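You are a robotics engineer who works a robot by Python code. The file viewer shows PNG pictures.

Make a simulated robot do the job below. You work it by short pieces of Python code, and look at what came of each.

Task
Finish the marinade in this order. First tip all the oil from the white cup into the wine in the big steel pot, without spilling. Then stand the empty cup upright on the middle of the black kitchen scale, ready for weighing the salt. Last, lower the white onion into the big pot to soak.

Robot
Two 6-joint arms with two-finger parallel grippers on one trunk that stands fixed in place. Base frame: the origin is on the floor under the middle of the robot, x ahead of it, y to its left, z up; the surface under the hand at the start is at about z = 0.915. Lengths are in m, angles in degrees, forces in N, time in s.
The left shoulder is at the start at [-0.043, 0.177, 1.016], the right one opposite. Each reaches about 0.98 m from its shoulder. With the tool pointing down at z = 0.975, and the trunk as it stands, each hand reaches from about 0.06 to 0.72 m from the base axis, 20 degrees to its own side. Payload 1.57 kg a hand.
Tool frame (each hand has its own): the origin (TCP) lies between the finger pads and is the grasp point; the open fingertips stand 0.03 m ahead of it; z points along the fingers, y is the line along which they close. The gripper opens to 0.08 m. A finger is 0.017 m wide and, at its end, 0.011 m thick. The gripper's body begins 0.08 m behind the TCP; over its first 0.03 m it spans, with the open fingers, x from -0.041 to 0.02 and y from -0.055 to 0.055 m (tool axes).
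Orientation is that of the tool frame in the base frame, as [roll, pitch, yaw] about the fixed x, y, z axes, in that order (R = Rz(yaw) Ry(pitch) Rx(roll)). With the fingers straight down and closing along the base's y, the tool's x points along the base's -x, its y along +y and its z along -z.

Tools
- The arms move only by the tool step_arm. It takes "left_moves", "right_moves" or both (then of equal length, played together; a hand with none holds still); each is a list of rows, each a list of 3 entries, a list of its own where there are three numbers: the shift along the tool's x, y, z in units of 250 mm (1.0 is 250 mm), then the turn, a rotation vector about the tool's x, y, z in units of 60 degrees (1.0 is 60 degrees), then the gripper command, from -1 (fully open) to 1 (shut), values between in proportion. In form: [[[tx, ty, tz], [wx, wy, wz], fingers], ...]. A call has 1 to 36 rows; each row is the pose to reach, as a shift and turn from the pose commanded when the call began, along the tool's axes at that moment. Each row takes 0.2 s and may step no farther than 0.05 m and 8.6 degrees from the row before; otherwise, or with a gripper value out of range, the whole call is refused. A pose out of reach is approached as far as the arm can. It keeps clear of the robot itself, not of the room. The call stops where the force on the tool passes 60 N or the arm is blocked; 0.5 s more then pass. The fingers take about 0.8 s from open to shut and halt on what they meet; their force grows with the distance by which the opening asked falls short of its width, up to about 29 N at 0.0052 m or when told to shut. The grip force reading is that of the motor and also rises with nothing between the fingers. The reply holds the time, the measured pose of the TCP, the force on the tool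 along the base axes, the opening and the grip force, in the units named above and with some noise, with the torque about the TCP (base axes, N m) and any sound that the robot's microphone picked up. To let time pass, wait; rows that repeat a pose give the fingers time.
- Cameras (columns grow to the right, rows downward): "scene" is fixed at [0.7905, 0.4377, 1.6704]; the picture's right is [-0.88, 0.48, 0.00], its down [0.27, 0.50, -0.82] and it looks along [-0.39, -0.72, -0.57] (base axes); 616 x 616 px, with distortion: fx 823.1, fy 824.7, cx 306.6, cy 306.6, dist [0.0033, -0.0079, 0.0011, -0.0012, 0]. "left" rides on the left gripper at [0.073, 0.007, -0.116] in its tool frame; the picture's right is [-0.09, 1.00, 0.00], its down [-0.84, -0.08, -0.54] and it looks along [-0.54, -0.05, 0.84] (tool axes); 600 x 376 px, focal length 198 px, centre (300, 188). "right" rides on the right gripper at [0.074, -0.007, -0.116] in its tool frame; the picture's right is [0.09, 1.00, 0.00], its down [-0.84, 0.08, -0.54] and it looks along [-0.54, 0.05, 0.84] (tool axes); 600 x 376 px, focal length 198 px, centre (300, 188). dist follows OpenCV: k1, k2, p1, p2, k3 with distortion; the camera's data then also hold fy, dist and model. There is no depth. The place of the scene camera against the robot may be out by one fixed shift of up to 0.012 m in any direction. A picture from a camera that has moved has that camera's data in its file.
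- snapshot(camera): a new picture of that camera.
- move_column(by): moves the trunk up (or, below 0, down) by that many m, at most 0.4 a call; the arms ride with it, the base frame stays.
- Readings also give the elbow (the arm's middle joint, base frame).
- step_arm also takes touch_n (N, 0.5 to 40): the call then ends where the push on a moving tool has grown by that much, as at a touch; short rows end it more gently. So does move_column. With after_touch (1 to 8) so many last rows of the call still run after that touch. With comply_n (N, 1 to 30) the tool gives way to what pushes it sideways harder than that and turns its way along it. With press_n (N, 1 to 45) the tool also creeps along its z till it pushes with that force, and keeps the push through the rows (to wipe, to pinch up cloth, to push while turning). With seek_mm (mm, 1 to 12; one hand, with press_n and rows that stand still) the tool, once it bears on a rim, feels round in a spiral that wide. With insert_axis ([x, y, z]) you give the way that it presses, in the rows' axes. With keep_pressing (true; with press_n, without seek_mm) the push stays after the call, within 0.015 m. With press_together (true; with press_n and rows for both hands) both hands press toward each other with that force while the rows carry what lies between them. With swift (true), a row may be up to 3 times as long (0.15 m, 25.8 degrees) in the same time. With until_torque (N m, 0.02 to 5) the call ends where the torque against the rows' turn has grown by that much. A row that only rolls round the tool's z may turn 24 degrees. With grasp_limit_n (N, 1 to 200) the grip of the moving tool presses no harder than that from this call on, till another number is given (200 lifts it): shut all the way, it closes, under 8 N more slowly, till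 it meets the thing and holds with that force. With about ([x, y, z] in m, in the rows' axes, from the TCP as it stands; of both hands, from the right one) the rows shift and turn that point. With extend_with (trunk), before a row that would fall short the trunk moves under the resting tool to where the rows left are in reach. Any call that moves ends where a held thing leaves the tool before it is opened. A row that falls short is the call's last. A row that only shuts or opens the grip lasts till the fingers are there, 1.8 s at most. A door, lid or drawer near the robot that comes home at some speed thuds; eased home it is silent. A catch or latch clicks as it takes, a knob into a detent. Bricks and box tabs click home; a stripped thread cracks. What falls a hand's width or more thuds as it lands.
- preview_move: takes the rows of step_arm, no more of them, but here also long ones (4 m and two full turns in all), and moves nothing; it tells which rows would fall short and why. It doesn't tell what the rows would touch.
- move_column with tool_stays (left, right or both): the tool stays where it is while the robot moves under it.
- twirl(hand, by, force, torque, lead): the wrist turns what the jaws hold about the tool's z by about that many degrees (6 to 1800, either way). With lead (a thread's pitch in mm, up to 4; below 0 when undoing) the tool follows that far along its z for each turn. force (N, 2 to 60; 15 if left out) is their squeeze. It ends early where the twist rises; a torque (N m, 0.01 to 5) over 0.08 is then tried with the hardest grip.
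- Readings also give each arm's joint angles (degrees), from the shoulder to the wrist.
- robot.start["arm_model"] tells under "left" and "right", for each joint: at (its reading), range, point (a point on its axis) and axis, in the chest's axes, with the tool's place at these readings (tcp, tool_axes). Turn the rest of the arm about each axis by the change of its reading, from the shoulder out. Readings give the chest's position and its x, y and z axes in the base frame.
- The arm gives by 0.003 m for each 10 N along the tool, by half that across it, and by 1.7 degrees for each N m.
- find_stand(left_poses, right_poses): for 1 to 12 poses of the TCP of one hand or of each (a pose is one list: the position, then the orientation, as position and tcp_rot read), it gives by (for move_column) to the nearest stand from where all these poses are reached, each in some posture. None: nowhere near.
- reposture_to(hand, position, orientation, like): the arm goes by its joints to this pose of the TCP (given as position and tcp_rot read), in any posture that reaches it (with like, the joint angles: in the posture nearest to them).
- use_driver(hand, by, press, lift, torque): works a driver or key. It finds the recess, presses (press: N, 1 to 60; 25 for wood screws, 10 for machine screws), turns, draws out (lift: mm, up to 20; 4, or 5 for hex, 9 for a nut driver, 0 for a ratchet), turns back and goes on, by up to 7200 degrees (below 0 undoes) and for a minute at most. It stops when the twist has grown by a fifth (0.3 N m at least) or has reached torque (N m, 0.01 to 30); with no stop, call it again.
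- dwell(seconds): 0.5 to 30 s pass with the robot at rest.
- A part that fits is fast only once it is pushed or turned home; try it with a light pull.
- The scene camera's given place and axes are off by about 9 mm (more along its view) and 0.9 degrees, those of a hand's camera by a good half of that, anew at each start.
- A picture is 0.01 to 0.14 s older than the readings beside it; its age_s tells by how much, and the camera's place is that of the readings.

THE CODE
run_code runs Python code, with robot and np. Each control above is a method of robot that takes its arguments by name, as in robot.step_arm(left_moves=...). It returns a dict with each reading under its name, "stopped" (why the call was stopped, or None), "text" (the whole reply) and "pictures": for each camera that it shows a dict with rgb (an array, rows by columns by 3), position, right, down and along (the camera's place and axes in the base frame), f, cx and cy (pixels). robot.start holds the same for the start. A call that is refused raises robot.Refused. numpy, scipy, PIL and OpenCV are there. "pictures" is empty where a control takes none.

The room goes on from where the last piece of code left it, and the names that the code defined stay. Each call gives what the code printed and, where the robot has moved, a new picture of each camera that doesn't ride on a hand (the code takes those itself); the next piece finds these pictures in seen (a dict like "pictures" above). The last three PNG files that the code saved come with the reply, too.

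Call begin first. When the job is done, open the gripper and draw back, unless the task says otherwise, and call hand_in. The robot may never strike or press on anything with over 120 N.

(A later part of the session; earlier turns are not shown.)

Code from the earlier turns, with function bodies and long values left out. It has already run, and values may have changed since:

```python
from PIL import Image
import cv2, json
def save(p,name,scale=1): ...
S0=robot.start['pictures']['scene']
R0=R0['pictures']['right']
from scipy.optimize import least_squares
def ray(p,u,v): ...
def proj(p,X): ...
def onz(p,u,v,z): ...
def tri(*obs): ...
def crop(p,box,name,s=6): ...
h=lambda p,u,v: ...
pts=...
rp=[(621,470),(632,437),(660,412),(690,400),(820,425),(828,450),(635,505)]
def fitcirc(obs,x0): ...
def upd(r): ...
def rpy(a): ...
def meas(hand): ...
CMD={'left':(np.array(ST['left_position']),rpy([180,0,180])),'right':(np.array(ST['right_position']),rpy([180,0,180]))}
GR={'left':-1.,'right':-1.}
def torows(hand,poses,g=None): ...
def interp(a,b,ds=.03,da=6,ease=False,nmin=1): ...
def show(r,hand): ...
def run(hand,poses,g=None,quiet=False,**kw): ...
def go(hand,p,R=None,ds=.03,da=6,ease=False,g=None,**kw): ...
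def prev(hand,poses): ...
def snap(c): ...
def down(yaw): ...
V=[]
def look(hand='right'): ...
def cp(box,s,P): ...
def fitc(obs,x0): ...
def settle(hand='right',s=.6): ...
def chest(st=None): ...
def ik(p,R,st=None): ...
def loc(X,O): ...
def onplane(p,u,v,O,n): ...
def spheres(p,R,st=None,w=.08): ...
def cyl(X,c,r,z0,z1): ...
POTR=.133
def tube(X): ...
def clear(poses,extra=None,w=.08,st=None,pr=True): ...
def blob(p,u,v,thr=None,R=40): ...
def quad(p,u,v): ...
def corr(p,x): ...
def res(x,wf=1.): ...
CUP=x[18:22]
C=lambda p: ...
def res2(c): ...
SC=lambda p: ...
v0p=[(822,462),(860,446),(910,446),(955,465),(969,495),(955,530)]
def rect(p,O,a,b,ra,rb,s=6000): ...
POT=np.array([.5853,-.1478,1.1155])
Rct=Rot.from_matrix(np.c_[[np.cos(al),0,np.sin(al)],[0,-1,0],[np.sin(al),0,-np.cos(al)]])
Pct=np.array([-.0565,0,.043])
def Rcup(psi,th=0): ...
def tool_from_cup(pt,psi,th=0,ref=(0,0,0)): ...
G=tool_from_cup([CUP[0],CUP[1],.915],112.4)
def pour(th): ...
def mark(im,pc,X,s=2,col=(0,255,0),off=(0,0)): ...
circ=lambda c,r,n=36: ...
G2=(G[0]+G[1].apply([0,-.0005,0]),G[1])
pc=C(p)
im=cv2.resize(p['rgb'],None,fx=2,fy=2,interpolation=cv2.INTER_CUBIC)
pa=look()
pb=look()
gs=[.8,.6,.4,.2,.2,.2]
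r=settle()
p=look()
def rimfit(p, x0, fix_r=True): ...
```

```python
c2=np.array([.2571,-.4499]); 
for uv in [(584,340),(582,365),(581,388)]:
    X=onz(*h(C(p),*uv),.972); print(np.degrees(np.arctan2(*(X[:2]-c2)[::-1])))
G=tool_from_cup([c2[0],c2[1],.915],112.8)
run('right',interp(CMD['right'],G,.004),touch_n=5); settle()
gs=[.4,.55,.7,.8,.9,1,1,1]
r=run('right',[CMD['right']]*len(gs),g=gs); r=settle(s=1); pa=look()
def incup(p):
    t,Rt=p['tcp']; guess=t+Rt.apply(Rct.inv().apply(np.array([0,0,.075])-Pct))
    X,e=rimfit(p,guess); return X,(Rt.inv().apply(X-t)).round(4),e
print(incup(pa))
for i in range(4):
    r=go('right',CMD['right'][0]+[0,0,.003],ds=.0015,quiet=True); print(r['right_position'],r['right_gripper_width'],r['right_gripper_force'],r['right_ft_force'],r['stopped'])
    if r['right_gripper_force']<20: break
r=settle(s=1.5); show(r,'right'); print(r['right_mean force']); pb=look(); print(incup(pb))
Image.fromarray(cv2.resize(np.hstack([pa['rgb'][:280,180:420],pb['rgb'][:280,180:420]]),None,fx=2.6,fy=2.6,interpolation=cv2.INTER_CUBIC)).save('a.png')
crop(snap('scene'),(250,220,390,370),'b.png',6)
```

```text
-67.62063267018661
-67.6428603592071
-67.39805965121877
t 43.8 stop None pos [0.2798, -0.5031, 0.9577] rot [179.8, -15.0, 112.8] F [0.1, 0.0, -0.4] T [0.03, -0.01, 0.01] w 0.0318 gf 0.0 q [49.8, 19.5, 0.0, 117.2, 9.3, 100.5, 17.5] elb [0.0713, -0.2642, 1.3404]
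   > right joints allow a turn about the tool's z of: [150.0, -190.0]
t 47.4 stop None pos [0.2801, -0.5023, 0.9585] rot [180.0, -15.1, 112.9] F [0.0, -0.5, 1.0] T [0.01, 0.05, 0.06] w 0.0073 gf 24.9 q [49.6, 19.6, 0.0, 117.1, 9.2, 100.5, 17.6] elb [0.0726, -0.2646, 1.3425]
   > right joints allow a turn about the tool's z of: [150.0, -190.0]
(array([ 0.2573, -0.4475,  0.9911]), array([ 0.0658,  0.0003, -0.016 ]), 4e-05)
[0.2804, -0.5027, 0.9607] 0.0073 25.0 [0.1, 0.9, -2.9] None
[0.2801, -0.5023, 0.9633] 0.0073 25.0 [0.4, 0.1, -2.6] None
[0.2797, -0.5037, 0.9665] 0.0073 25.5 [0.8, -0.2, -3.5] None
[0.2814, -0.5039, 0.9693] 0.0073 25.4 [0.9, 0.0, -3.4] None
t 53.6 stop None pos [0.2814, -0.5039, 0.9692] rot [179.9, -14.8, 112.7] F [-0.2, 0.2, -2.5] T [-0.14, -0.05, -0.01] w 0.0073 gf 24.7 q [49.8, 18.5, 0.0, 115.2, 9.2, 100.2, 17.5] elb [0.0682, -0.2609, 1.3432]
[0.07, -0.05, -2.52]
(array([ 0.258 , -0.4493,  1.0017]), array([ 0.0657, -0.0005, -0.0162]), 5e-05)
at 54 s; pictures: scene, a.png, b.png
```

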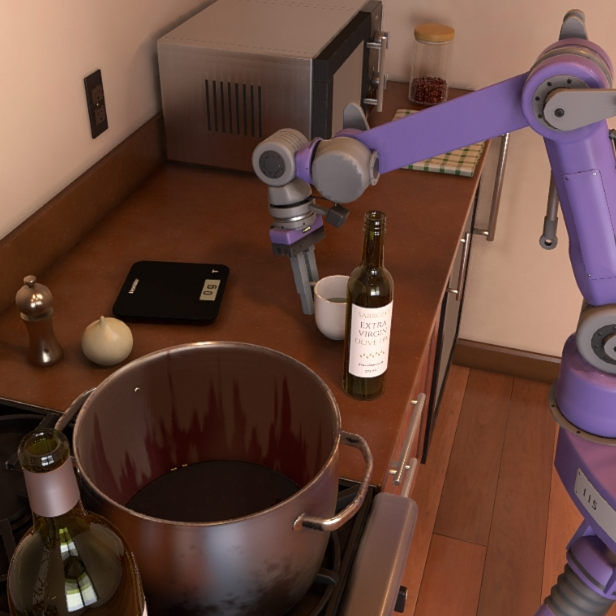

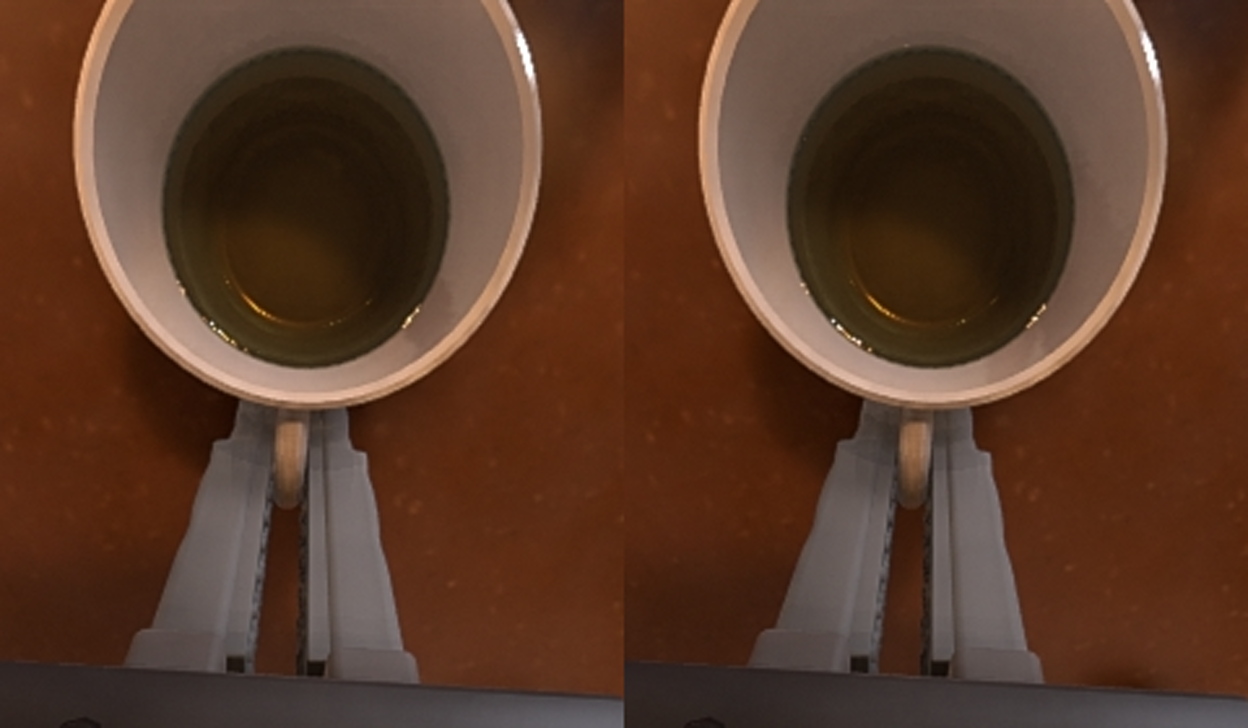

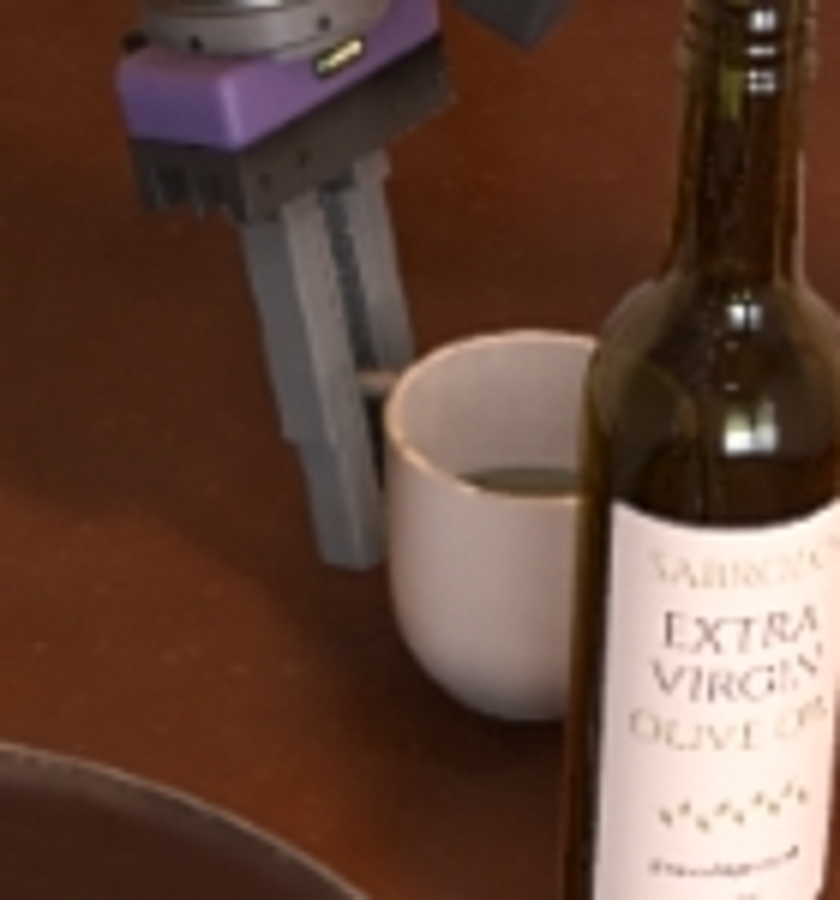

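```python
Pct=np.array([0,0,.075])-Rct.apply([.0657,-.0002,-.0161]); print(Pct)
cupS=[(Rct.inv().apply(np.array([0,0,z])-Pct),r,'cup') for z,r in((.03,.037),(.045,.040))]+[(Rct.inv().apply(np.array([.036*np.cos(a),.036*np.sin(a),.071])-Pct),.005,'cuprim') for a in np.linspace(0,6.28,13)]
def brief(r): print(r['time_s'],r['right_position'],r['right_gripper_width'],r['right_gripper_force'],r['right_ft_force'],r['right_wrist_torque'],r['stopped'])
for d in ([.005,-.025,0],[0,0,.008],[0,0,-.008],[.02,-.01,0],[0,0,.012]):
    r=go('right',CMD['right'][0]+d,ds=.008,ease=True,quiet=True); brief(r)
    if r['right_gripper_force']<20 or r['short']: break
r=settle(s=3); brief(r); print(r['right_mean force']); print(incup(look()))
```

```text
[-0.05929434 -0.0002      0.04244418]
55.1 [0.2848, -0.5273, 0.9711] 0.0073 24.6 [-1.0, 0.5, -3.3] [-0.13, -0.1, -0.01] None
55.7 [0.2856, -0.5277, 0.978] 0.0073 25.0 [0.5, 0.0, -2.3] [-0.14, -0.06, -0.01] None
56.4 [0.2843, -0.528, 0.971] 0.0073 25.0 [0.0, 0.7, -2.2] [-0.1, -0.08, -0.01] None
57.7 [0.3042, -0.5371, 0.9698] 0.0073 24.8 [0.6, 0.1, -2.6] [-0.12, -0.07, -0.01] None
58.6 [0.3059, -0.538, 0.9821] 0.0073 24.9 [0.1, 0.5, -2.1] [-0.13, -0.04, 0.02] None
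61.6 [0.3059, -0.5379, 0.9818] 0.0073 25.4 [-0.1, -0.6, -2.9] [-0.1, -0.07, 0.01] None
[-0.03, -0.11, -2.71]
(array([ 0.2836, -0.4836,  1.0133]), array([ 0.0648,  0.0004, -0.0155]), 9e-05)
at 62 s; pictures: scene
```

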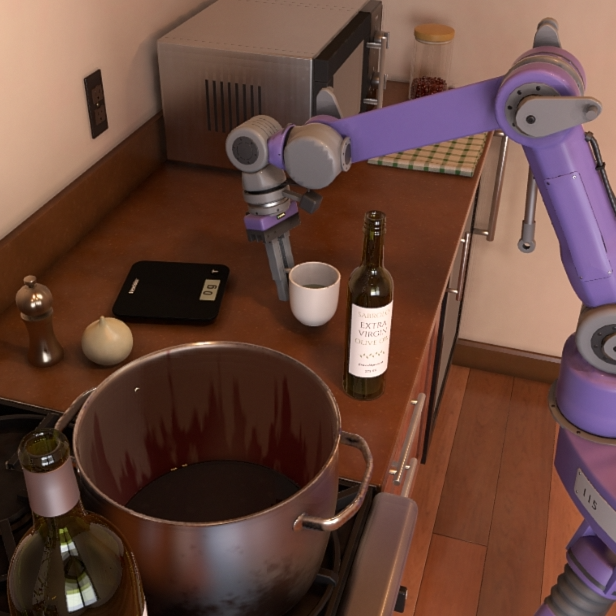

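```python
def inhand(p):
    q=dict(p); 
    for k in ('position','right','down','along','tcp'): q[k]=pb[k]
    return incup(q)[1]
W2=tool_from_cup([.305,-.47,1.165],112.4); W3=tool_from_cup([.42,-.335,1.178],110)
ways=[W2,W3,pour(0)]
a=CMD['right']
for b in ways: clear(interp(a,b,.02),cupS,w=.01); a=b
for b in ways:
    r=run('right',interp(CMD['right'],b,.016,4,ease=True),quiet=True); brief(r); p=look(); print(inhand(p))
    if r['short'] or r['right_gripper_force']<20: break
r=settle(s=1); show(r,'right'); p=look(); save(p,'a.png',2)
```

```text
{'oil': (0.079, 'cup', 7), 'pot': (0.26, 'cup', 8), 'wine': (0.565, 'cup', 11), 'mill': (0.269, 'body', 0), 'counter': (0.036, 'cup', 0)} Dmax 0.607 q last [ 49.5  22.5  68.9   9.3 100.3] q6 range 100.3 100.5
{'oil': (0.057, 'cup', 4), 'pot': (0.11, 'cup', 8), 'wine': (0.389, 'cup', 8), 'mill': (0.307, 'finger', 7), 'counter': (0.244, 'cup', 0)} Dmax 0.623 q last [30.7 24.3 63.2 12.6 96.4] q6 range 96.4 100.0
{'oil': (0.093, 'cup', 0), 'pot': (0.036, 'cup', 7), 'wine': (0.228, 'cup', 8), 'mill': (0.313, 'finger', 0), 'counter': (0.23, 'cup', 8)} Dmax 0.62 q last [12.2 23.7 67.2 14.6 91.1] q6 range 91.1 95.9
66.7 [0.3278, -0.5263, 1.2066] 0.0073 25.0 [0.1, -0.3, -3.0] [-0.12, -0.06, 0.03] None
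[ 0.0657 -0.0004 -0.0164]
70.6 [0.4388, -0.3913, 1.2217] 0.0073 25.1 [0.5, -0.4, -1.9] [-0.12, -0.05, 0.01] None
[ 0.0657 -0.0004 -0.0165]
74.6 [0.509, -0.2358, 1.1969] 0.0073 25.1 [0.6, -0.6, -3.2] [-0.12, -0.01, 0.01] None
[ 0.0658 -0.0004 -0.0164]
t 75.6 stop None pos [0.509, -0.236, 1.1969] rot [179.7, -15.1, 104.9] F [0.9, 0.9, -2.9] T [-0.18, -0.08, -0.03] w 0.0073 gf 24.6 q [12.5, 23.9, 0.0, 66.6, 14.8, 91.0, 62.0] elb [0.1301, -0.2067, 1.3242]
at 76 s; pictures: scene, a.png
```

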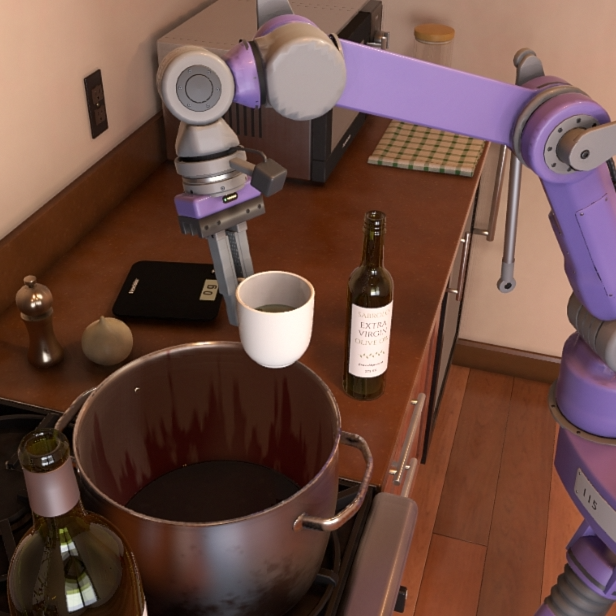

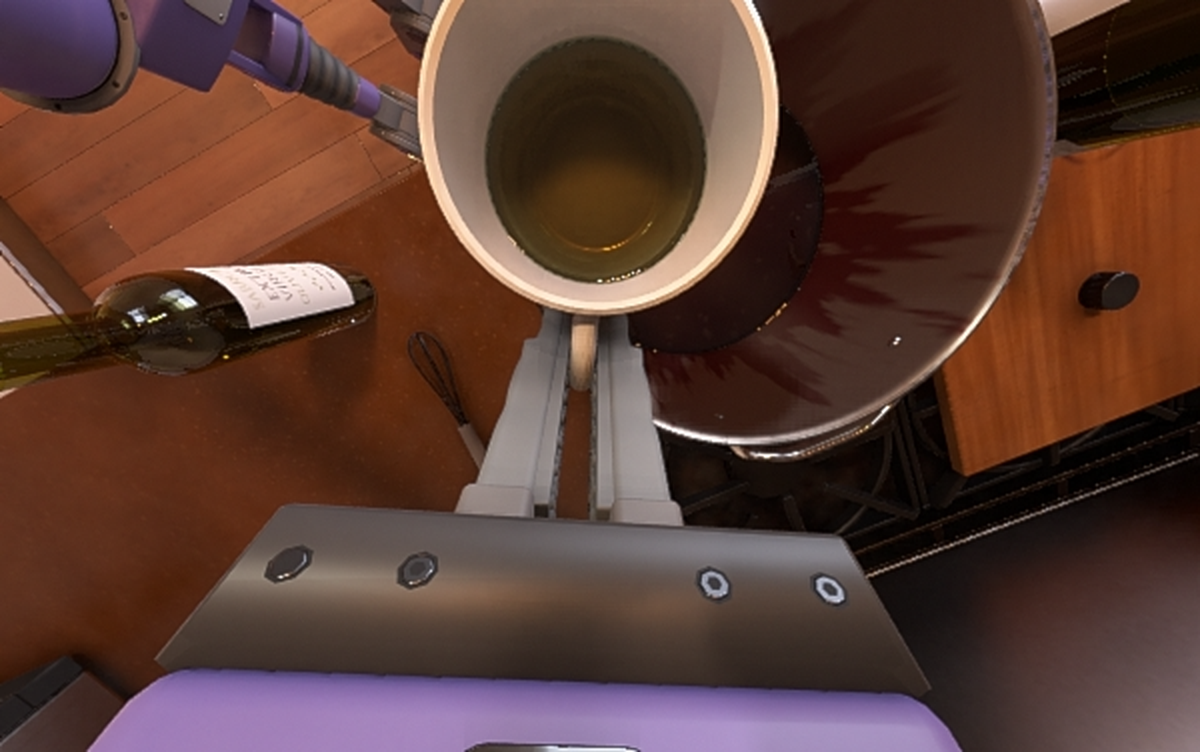

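```python
pv=p
vp=[(660,424),(740,446),(830,431),(900,398),(970,335),(1025,245),(1053,150),(1054,60)]
print('pot',fitcirc([(SC(S0),pts),(C(pv),vp),(C(R0),rp),(C(V[0]),v0p)],[.5,0,1.1,.12]))
print('pot',fitcirc([(SC(S0),pts),(C(pv),vp)],[.5,0,1.1,.12]))
ws=[(252,1013),(300,960),(370,930),(440,920),(520,932),(598,972)]
wv=[(790,112),(822,190),(810,265),(770,325),(700,352),(645,348)]
print('wine',fitcirc([(SC(S0),ws),(C(pv),wv)],[.58,-.15,.98,.12]))
print('oil top',tri(h(C(V[0]),868,318),h(C(R0),619,238),h(SC(S0),750,432)))
for th in (36,48,60,72,84,96,110,125): print(th,end=' '); clear([pour(th)],cupS,w=.01)
ths=36*(1-np.cos(np.linspace(0,np.pi,21)[1:]))/2
r=run('right',[pour(t) for t in ths]); settle(); p=look(); print(inhand(p)); save(p,'a.png',2)
```

```text
pot (array([ 0.5859, -0.148 ,  1.1157,  0.1331]), array([-0.0023, -0.0015, -0.0001,  0.0002, -0.0027, -0.0034,  0.0033,
        0.0056,  0.0036,  0.    , -0.0024, -0.004 , -0.0006,  0.0021,
        0.001 ,  0.0018,  0.0012,  0.0002,  0.0004,  0.0005,  0.002 ,
        0.0046,  0.0029, -0.0017, -0.0039, -0.0034, -0.0032, -0.0025,
        0.0037, -0.0019, -0.0044, -0.0012,  0.0061]))
pot (array([ 0.5852, -0.1469,  1.1159,  0.1334]), array([-0.0017, -0.0008,  0.0004,  0.0003, -0.0032, -0.0046,  0.0019,
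        0.0041,  0.0024, -0.0007, -0.0027, -0.0038, -0.0001,  0.0029,
        0.0018,  0.0024,  0.0015,  0.0001, -0.    , -0.0003]))
wine (array([ 0.5851, -0.1486,  0.9358,  0.1232]), array([-0.0044,  0.0013,  0.0005,  0.    , -0.001 ,  0.0011, -0.0006,
       -0.0005,  0.0001,  0.0042, -0.0008, -0.0001]))
oil top (array([ 0.283 , -0.3246,  1.193 ]), [0.0027, 0.0023, 0.0005])
36 {'oil': (0.122, 'rod', 0), 'pot': (0.033, 'cup', 0), 'wine': (0.192, 'cuprim', 0), 'mill': (0.33, 'finger', 0), 'counter': (0.206, 'cup', 0)} Dmax 0.63 q last [  0.6  28.7  63.7 -20.5  78.8] q6 range 78.8 78.8
48 {'oil': (0.131, 'rod', 0), 'pot': (0.026, 'cup', 0), 'wine': (0.185, 'cuprim', 0), 'mill': (0.328, 'finger', 0), 'counter': (0.199, 'cup', 0)} Dmax 0.619 q last [ -3.9  27.6  68.4 -33.4  78.9] q6 range 78.9 78.9
60 {'oil': (0.145, 'rod', 0), 'pot': (0.022, 'cup', 0), 'wine': (0.165, 'wrist', 0), 'mill': (0.326, 'cup', 0), 'counter': (0.197, 'cup', 0)} Dmax 0.601 q last [ -8.3  25.4  74.5 -46.2  81. ] q6 range 81.0 81.0
72 {'oil': (0.154, 'rod', 0), 'pot': (0.025, 'cup', 0), 'wine': (0.151, 'wrist', 0), 'mill': (0.327, 'cup', 0), 'counter': (0.201, 'cup', 0)} Dmax 0.583 q last [-12.4  24.5  80.4 -58.6  84.7] q6 range 84.7 84.7
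84 {'oil': (0.159, 'rod', 0), 'pot': (0.032, 'cup', 0), 'wine': (0.139, 'body', 0), 'mill': (0.331, 'cup', 0), 'counter': (0.209, 'cup', 0)} Dmax 0.567 q last [-16.   24.7  86.2 -70.7  88.9] q6 range 88.9 88.9
96 {'oil': (0.161, 'rod', 0), 'pot': (0.042, 'cup', 0), 'wine': (0.126, 'body', 0), 'mill': (0.338, 'cup', 0), 'counter': (0.212, 'cuprim', 0)} Dmax 0.551 q last [-18.8  25.8  92.5 -82.6  92.9] q6 range 92.9 92.9
110 {'oil': (0.162, 'rod', 0), 'pot': (0.038, 'cam', 0), 'wine': (0.117, 'body', 0), 'mill': (0.352, 'cup', 0), 'counter': (0.218, 'cam', 0)} Dmax 0.537 q last [-20.9  27.7  99.  -96.6  96.5] q6 range 96.5 96.5
125 {'oil': (0.16, 'rod', 0), 'pot': (0.035, 'wrist', 0), 'wine': (0.113, 'body', 0), 'mill': (0.372, 'cup', 0), 'counter': (0.209, 'cam', 0)} Dmax 0.525 q last [ -21.8   30.   104.8 -111.7   98.4] q6 range 98.4 98.4
t 80.0 stop None pos [0.5773, -0.2608, 1.2047] rot [179.7, 20.8, 104.9] F [0.3, -0.8, -3.0] T [-0.07, -0.06, 0.0] w 0.0073 gf 24.9 q [0.9, 28.9, 0.0, 62.9, -20.2, 78.5, 77.3] elb [0.1591, -0.1806, 1.3079]
   > right joints allow a turn about the tool's z of: [90.0, -250.0]
[ 0.0656 -0.0003 -0.0166]
at 81 s; pictures: scene, a.png
```

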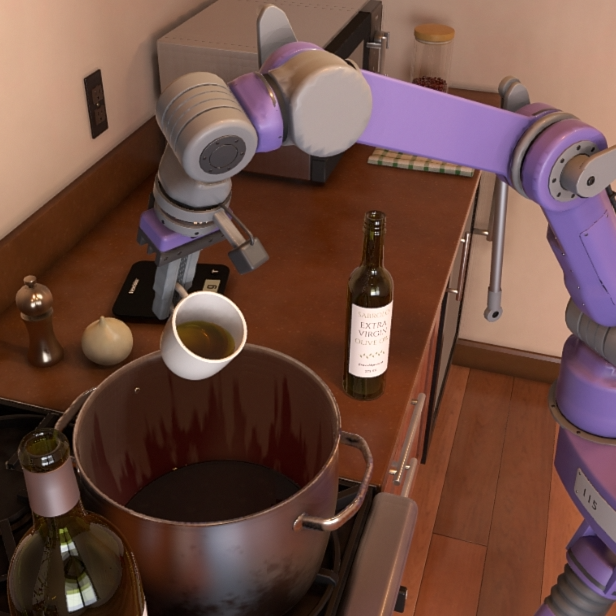

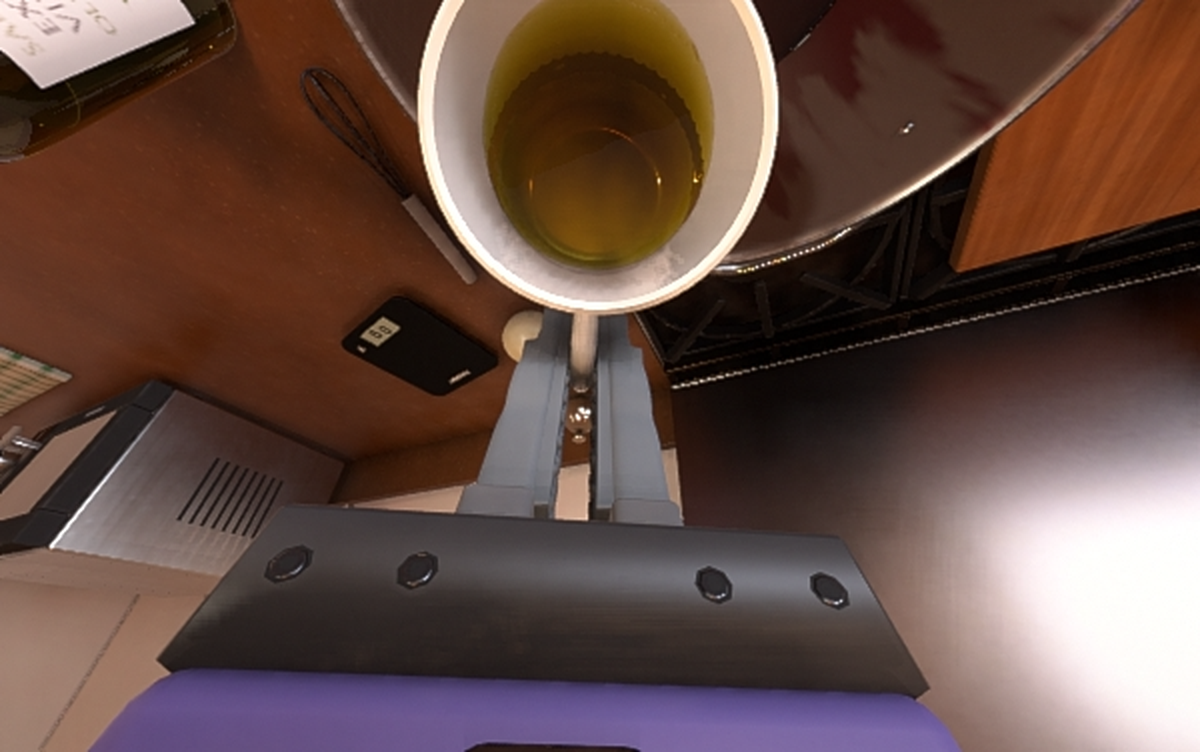

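```python
ths=np.r_[37,38.5,40.5,np.linspace(43,93,27),94.5,95.5,96]
r=run('right',[pour(t) for t in ths]); s1=snap('scene'); p=look(); save(p,'a.png',2)
im=cv2.resize(s1['rgb'][100:616,0:450],None,fx=2.2,fy=2.2,interpolation=cv2.INTER_CUBIC); pc=SC(s1)
K,L=spheres(*meas('right'),w=.008)
for c,rad,nm in L:
    if nm in('cam','wrist'):
        u,v=proj(pc,c)[0]; cv2.circle(im,(int(u*2.2),int((v-100)*2.2)),int(2.2*rad*823/((c-pc['position'])@pc['along'])),(0,255,0),1)
mark(im,pc,circ(POT,POTR),2.2,off=(0,100))
Image.fromarray(im).save('b.png')
```

```text
t 87.5 stop None pos [0.5844, -0.2062, 1.2325] rot [178.8, 80.8, 103.6] F [0.9, -0.7, -2.0] T [0.01, 0.01, -0.01] w 0.0072 gf 24.8 q [-18.7, 25.8, 0.0, 91.8, -82.4, 92.9, 96.5] elb [0.1361, -0.1306, 1.3185]
   > right joints allow a turn about the tool's z of: [70.0, -260.0]
at 88 s; pictures: scene, a.png, b.png
```

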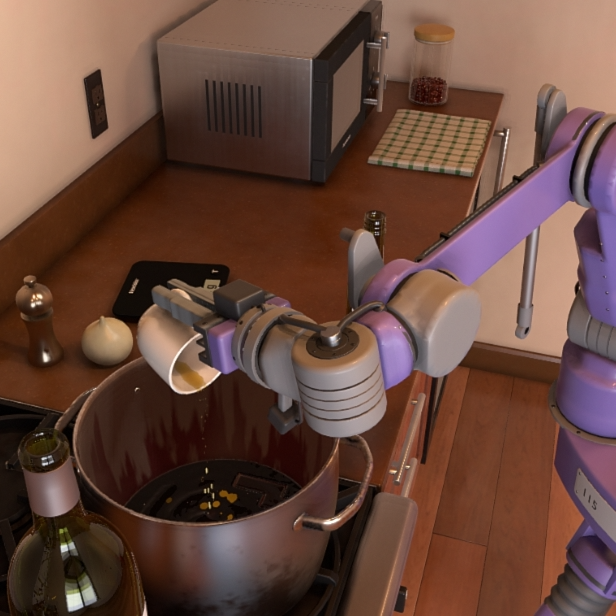

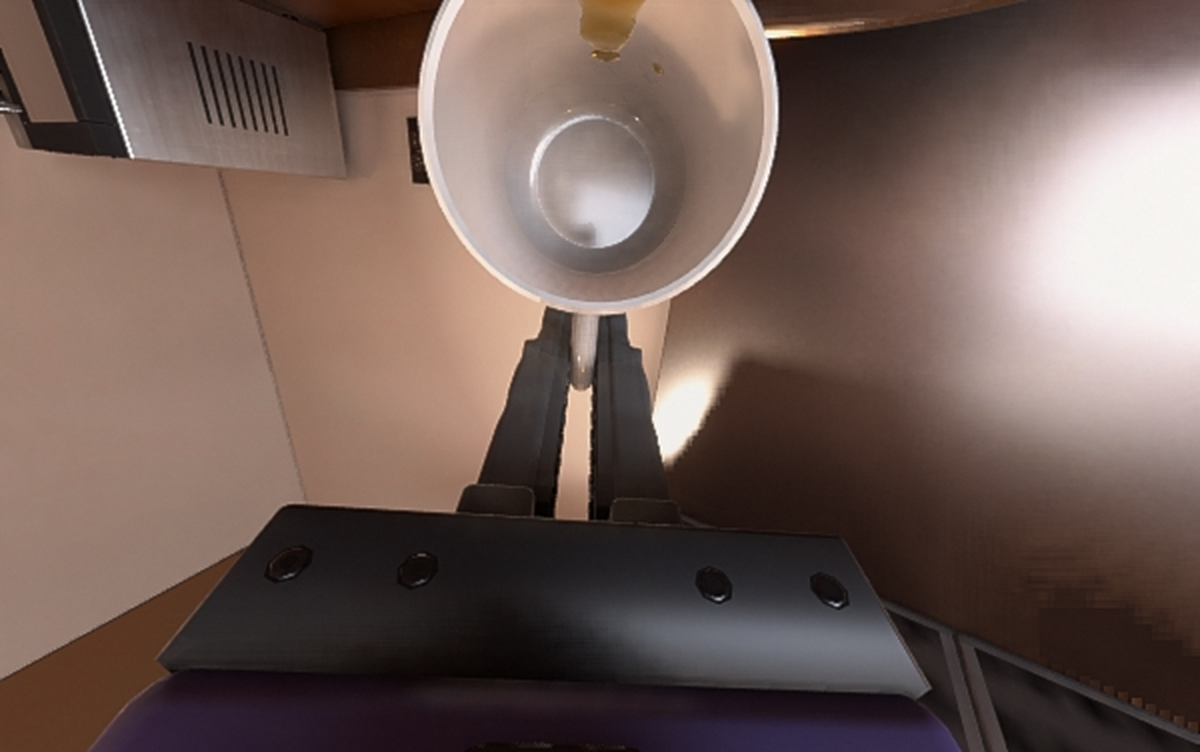

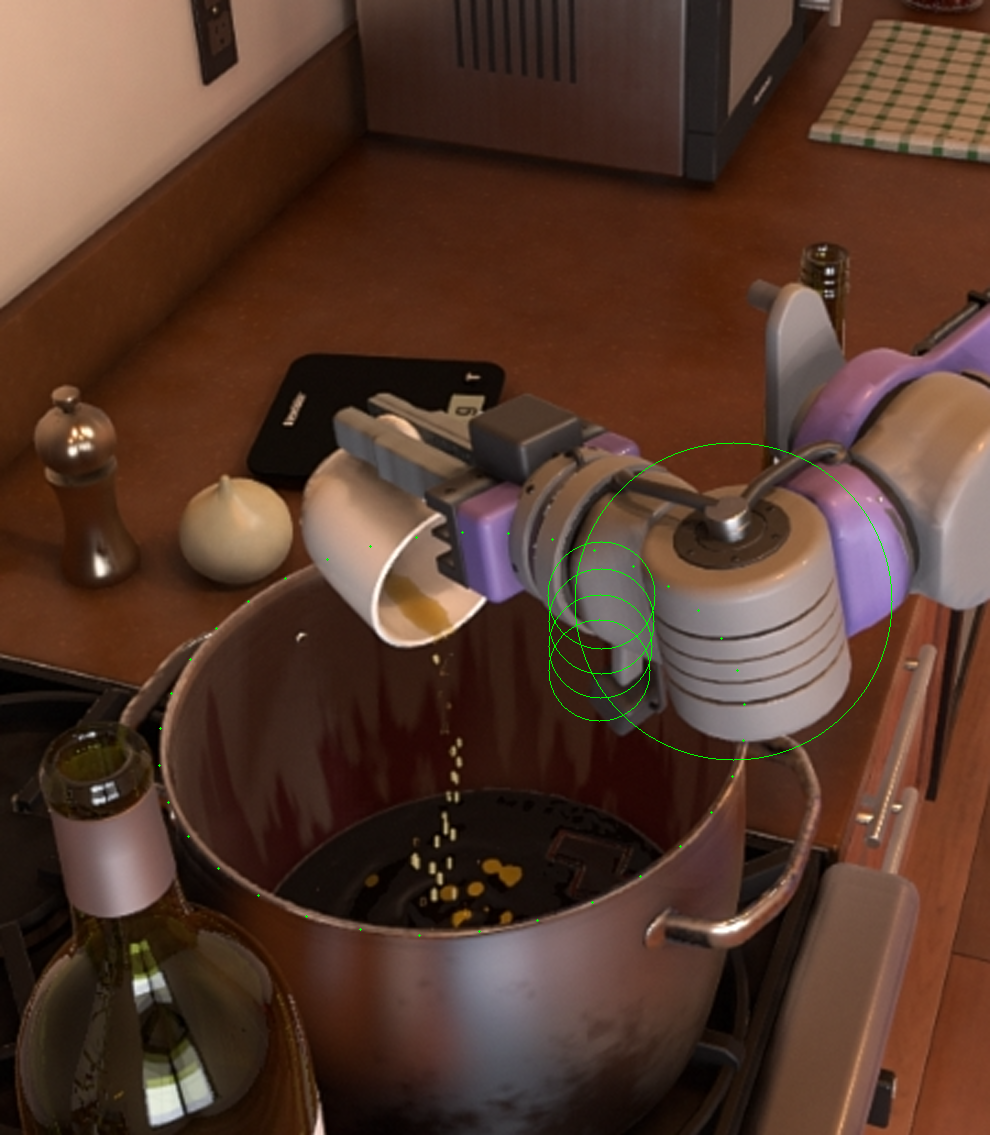

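```python
def pour2(th):
    p,R=pour(th); return p+[0,0,np.interp(th,[96,122],[0,.014])],R
ths=np.linspace(96,122,15)[1:]
clear([pour2(t) for t in ths[::3]],cupS+[(np.array([.085,-.007,-.135]),.024,'cam2')],w=.01)
r=run('right',[pour2(t) for t in ths]); r=settle(s=8); print(r['right_mean force']); s1=snap('scene'); p=look(); save(p,'a.png',2)
crop(s1,(60,230,400,560),'b.png',3)
```

```text
{'oil': (0.161, 'rod', 0), 'pot': (0.026, 'cam2', 3), 'wine': (0.117, 'body', 4), 'mill': (0.34, 'cup', 0), 'counter': (0.212, 'cam2', 4)} Dmax 0.55 q last [ -21.7   28.6  101.  -106.8   98.1] q6 range 93.5 98.1
t 94.5 stop None pos [0.5737, -0.1662, 1.2734] rot [0.5, 73.2, -74.7] F [0.0, -1.2, -1.6] T [0.07, 0.03, 0.01] w 0.0072 gf 25.1 q [-21.7, 28.7, 0.0, 101.0, -108.5, 98.2, 93.6] elb [0.147, -0.1148, 1.3113]
   > right joints allow a turn about the tool's z of: [70.0, -260.0]
[0.03, -0.07, -1.62]
at 103 s; pictures: scene, a.png, b.png
```

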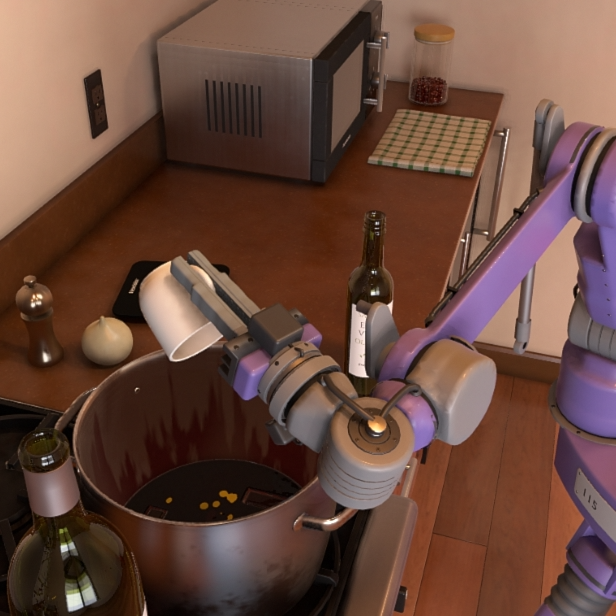

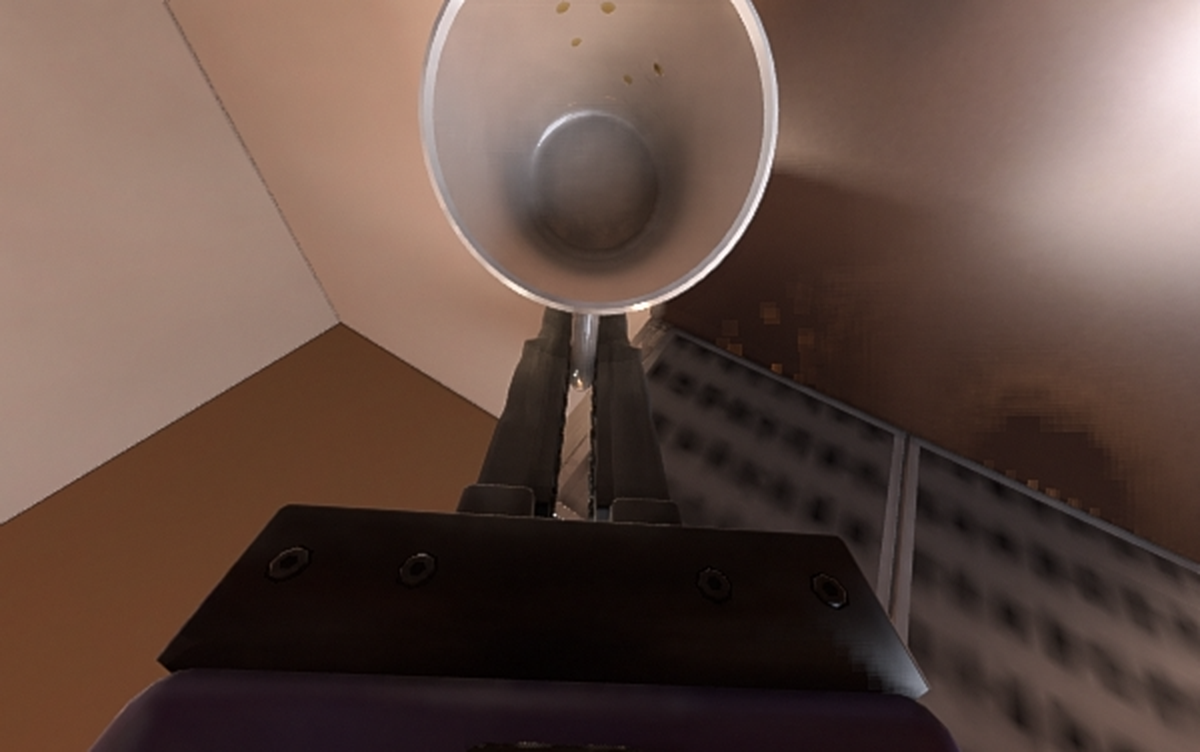

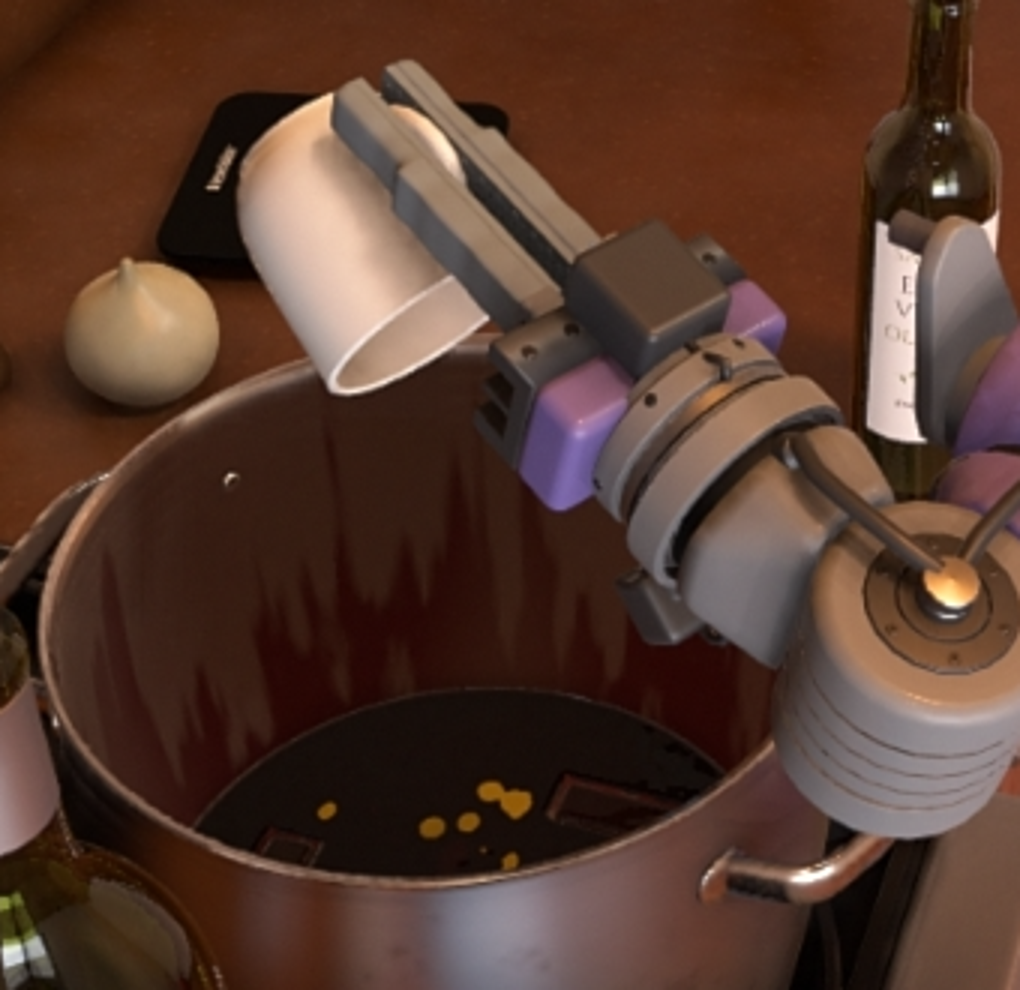

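```python
r=settle(s=5); p=look()
ths=122*(1+np.cos(np.linspace(0,np.pi,37)[1:]))/2
r=run('right',[(pour2(t)[0]+[0,0,.008*np.sin(np.pi*t/122)],pour2(t)[1]) for t in ths]); settle(); p=look(); print(inhand(p)); save(p,'a.png',2)
ims=[]
for pp in (V[5],V[6]):
    im=rect(C(pp),np.array([0,0,.9305]),np.array([1.,0,0]),np.array([0,1.,0]),(.31,.60),(-.81,-.52),2000).copy()
    g=im.astype(int).sum(2); m=(g<60).astype(np.uint8); m=cv2.morphologyEx(m,cv2.MORPH_OPEN,np.ones((5,5)))
    c=max(cv2.findContours(m,cv2.RETR_EXTERNAL,cv2.CHAIN_APPROX_NONE)[0],key=cv2.contourArea); R_=cv2.minAreaRect(c)
    print(.31+R_[0][0]/2000,-.52-R_[0][1]/2000,np.array(R_[1])/2000,R_[2]); cv2.polylines(im,[cv2.boxPoints(R_).astype(int)],True,(0,255,0)); cv2.circle(im,tuple(int(a) for a in R_[0]),3,(0,255,0))
    ims.append(np.clip(im*1.8,0,255).astype(np.uint8))
Image.fromarray(np.hstack(ims)).save('b.png')
```

```text
t 115.0 stop None pos [0.5103, -0.2351, 1.197] rot [179.7, -15.0, 104.9] F [0.5, -0.2, -1.9] T [-0.08, -0.04, 0.0] w 0.0072 gf 24.9 q [12.4, 23.8, 0.0, 66.6, 14.7, 90.8, 62.0] elb [0.1316, -0.2057, 1.3232]
   > right joints allow a turn about the tool's z of: [110.0, -230.0]
[ 0.0658 -0.0004 -0.0163]
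0.4479268798828125 -0.6669134521484376 [0.16916446 0.16406482] 31.920875549316406
0.44789422607421875 -0.6667788391113282 [0.16889301 0.16369398] 31.865978240966797
at 116 s; pictures: scene, a.png, b.png
```

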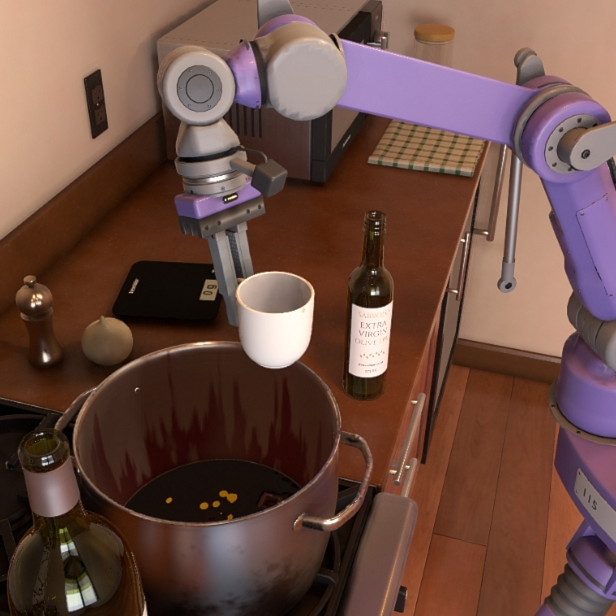

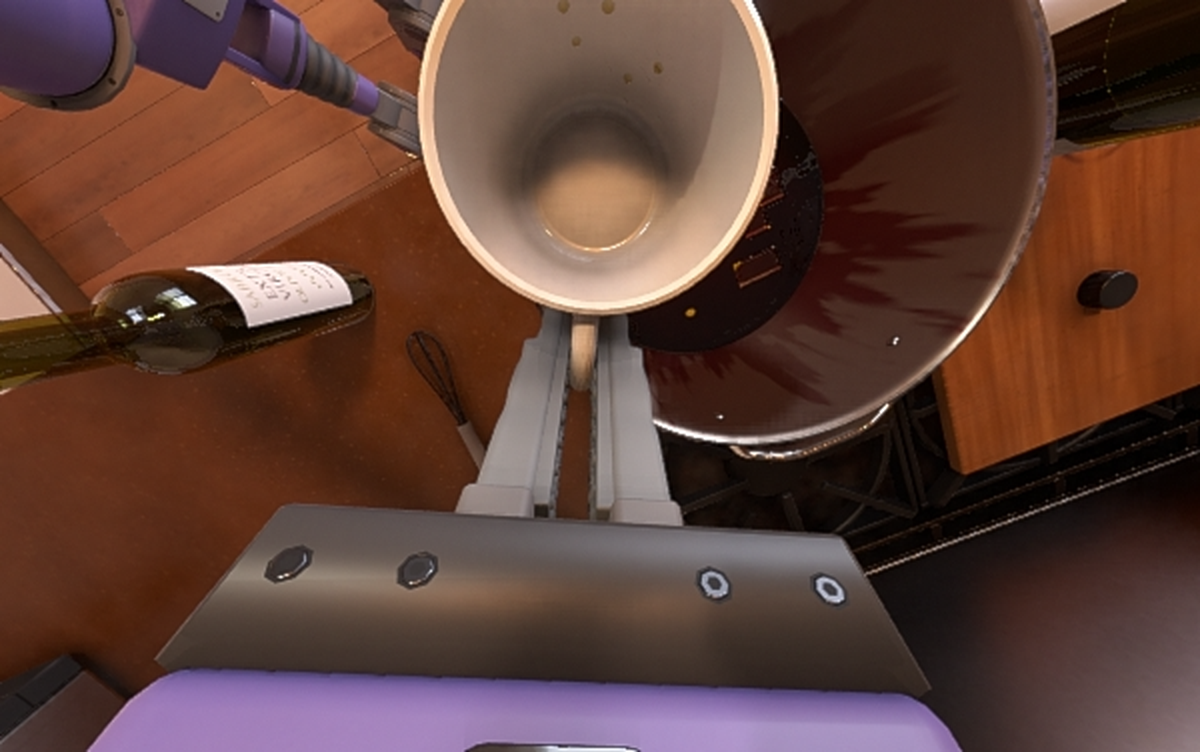

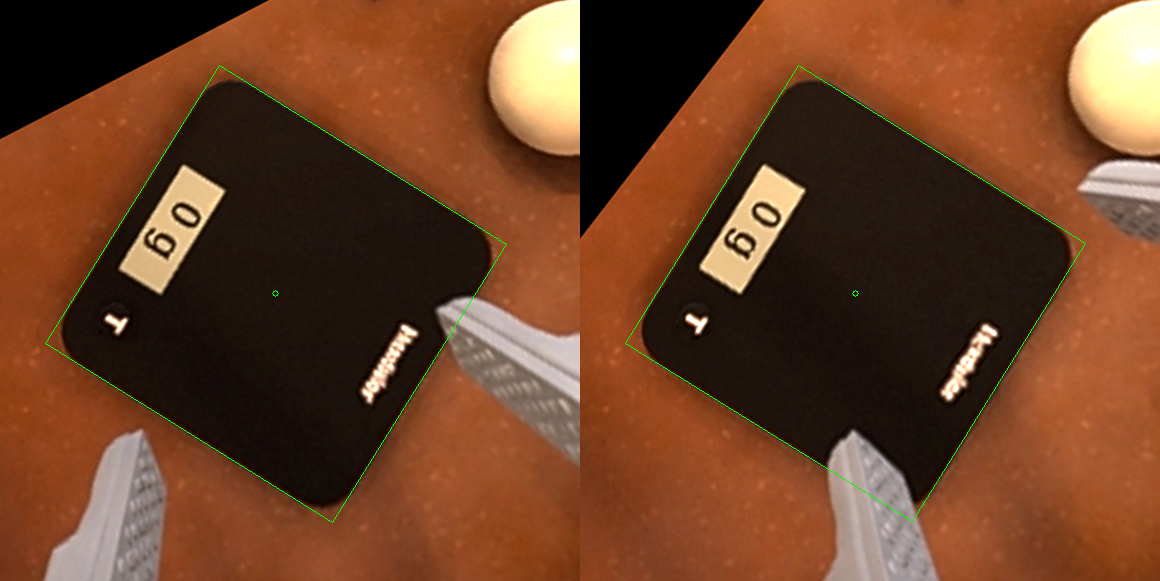

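```python
SCL=np.array([.448,-.6668,.9305])
ways=[W3,tool_from_cup([.32,-.48,1.165],105),tool_from_cup([.37,-.58,1.09],55),tool_from_cup([.43,-.645,1.02],0),tool_from_cup(SCL+[0,0,.03],0)]
a=CMD['right']; ok=True
for b in ways:
    bb,D=clear(interp(a,b,.02),cupS,w=.01); a=b; ok&=min(v[0] for v in bb.values())>.025 and D<.64
clear([tool_from_cup(SCL,0)],cupS,w=.03)
t=prev('right',ways+[tool_from_cup(SCL,0)])['text']
assert ok and 'every row' in t
for b in ways:
    r=run('right',interp(CMD['right'],b,.022,6,ease=True),quiet=True); brief(r)
    if r['short'] or r['right_gripper_force']<20: break
r=settle(s=1.5); show(r,'right'); print(r['right_mean force']); p=look(); print(inhand(p),incup(p)); save(p,'a.png',2)
```

```text
{'oil': (0.085, 'cup', 8), 'pot': (0.036, 'cup', 1), 'wine': (0.245, 'cup', 0), 'mill': (0.308, 'finger', 8), 'counter': (0.233, 'cup', 0)} Dmax 0.623 q last [30.7 24.3 63.2 12.6 96.4] q6 range 91.7 96.4
{'oil': (0.065, 'cup', 3), 'pot': (0.123, 'cup', 0), 'wine': (0.406, 'cup', 0), 'mill': (0.304, 'finger', 3), 'counter': (0.243, 'cup', 9)} Dmax 0.62 q last [50.5 25.2 67.7 10.9 99.8] q6 range 96.8 99.8
{'oil': (0.113, 'cup', 0), 'pot': (0.264, 'cup', 0), 'wine': (0.565, 'cup', 0), 'mill': (0.248, 'cup', 8), 'counter': (0.168, 'cup', 8)} Dmax 0.614 q last [58.6 30.1 80.1 18.9 92.9] q6 range 92.9 99.4
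{'oil': (0.135, 'hub', 0), 'pot': (0.308, 'cup', 0), 'wine': (0.603, 'crank', 9), 'mill': (0.183, 'cup', 9), 'counter': (0.098, 'cup', 9)} Dmax 0.593 q last [55.5 26.4 94.4 17.6 78.3] q6 range 78.3 91.6
{'oil': (0.111, 'hub', 3), 'pot': (0.331, 'crank', 3), 'wine': (0.593, 'crank', 3), 'mill': (0.17, 'cup', 3), 'counter': (0.039, 'cup', 3)} Dmax 0.549 q last [ 54.8  33.5 101.   17.5  78. ] q6 range 78.0 78.2
{'oil': (0.104, 'hub', 0), 'pot': (0.325, 'motor', 0), 'wine': (0.591, 'crank', 0), 'mill': (0.17, 'cup', 0), 'counter': (0.008, 'cup', 0)} Dmax 0.539 q last [ 54.5  35.  105.6  17.4  78. ] q6 range 78.0 78.0
every row is in reach
118.5 [0.4404, -0.3924, 1.2214] 0.0072 24.5 [-0.3, -0.3, -2.2] [-0.07, -0.04, 0.01] None
121.4 [0.3357, -0.5394, 1.2082] 0.0072 24.9 [0.4, 0.1, -1.5] [-0.08, -0.03, 0.01] None
124.8 [0.3362, -0.629, 1.1312] 0.0072 24.6 [0.4, -0.5, -1.7] [-0.09, 0.05, 0.0] None
128.2 [0.3711, -0.6465, 1.0626] 0.0072 25.1 [-0.4, 0.4, -1.6] [-0.01, 0.08, 0.01] None
129.7 [0.3889, -0.6676, 1.0024] 0.0072 24.6 [-0.6, 0.1, -1.3] [-0.02, 0.07, -0.03] None
t 131.2 stop None pos [0.3886, -0.6674, 1.0026] rot [179.9, -15.4, 0.3] F [0.3, 0.6, -1.8] T [0.0, 0.08, 0.02] w 0.0072 gf 24.6 q [54.9, 33.4, 0.0, 101.0, 17.7, 77.8, 123.0] elb [0.1016, -0.3313, 1.3003]
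[0.07, -0.06, -1.71]
[ 0.0657 -0.0003 -0.0164] (array([ 0.4462, -0.6671,  1.0354]), array([ 0.0642,  0.    , -0.0163]), 0.00136)
at 131 s; pictures: scene, a.png
```

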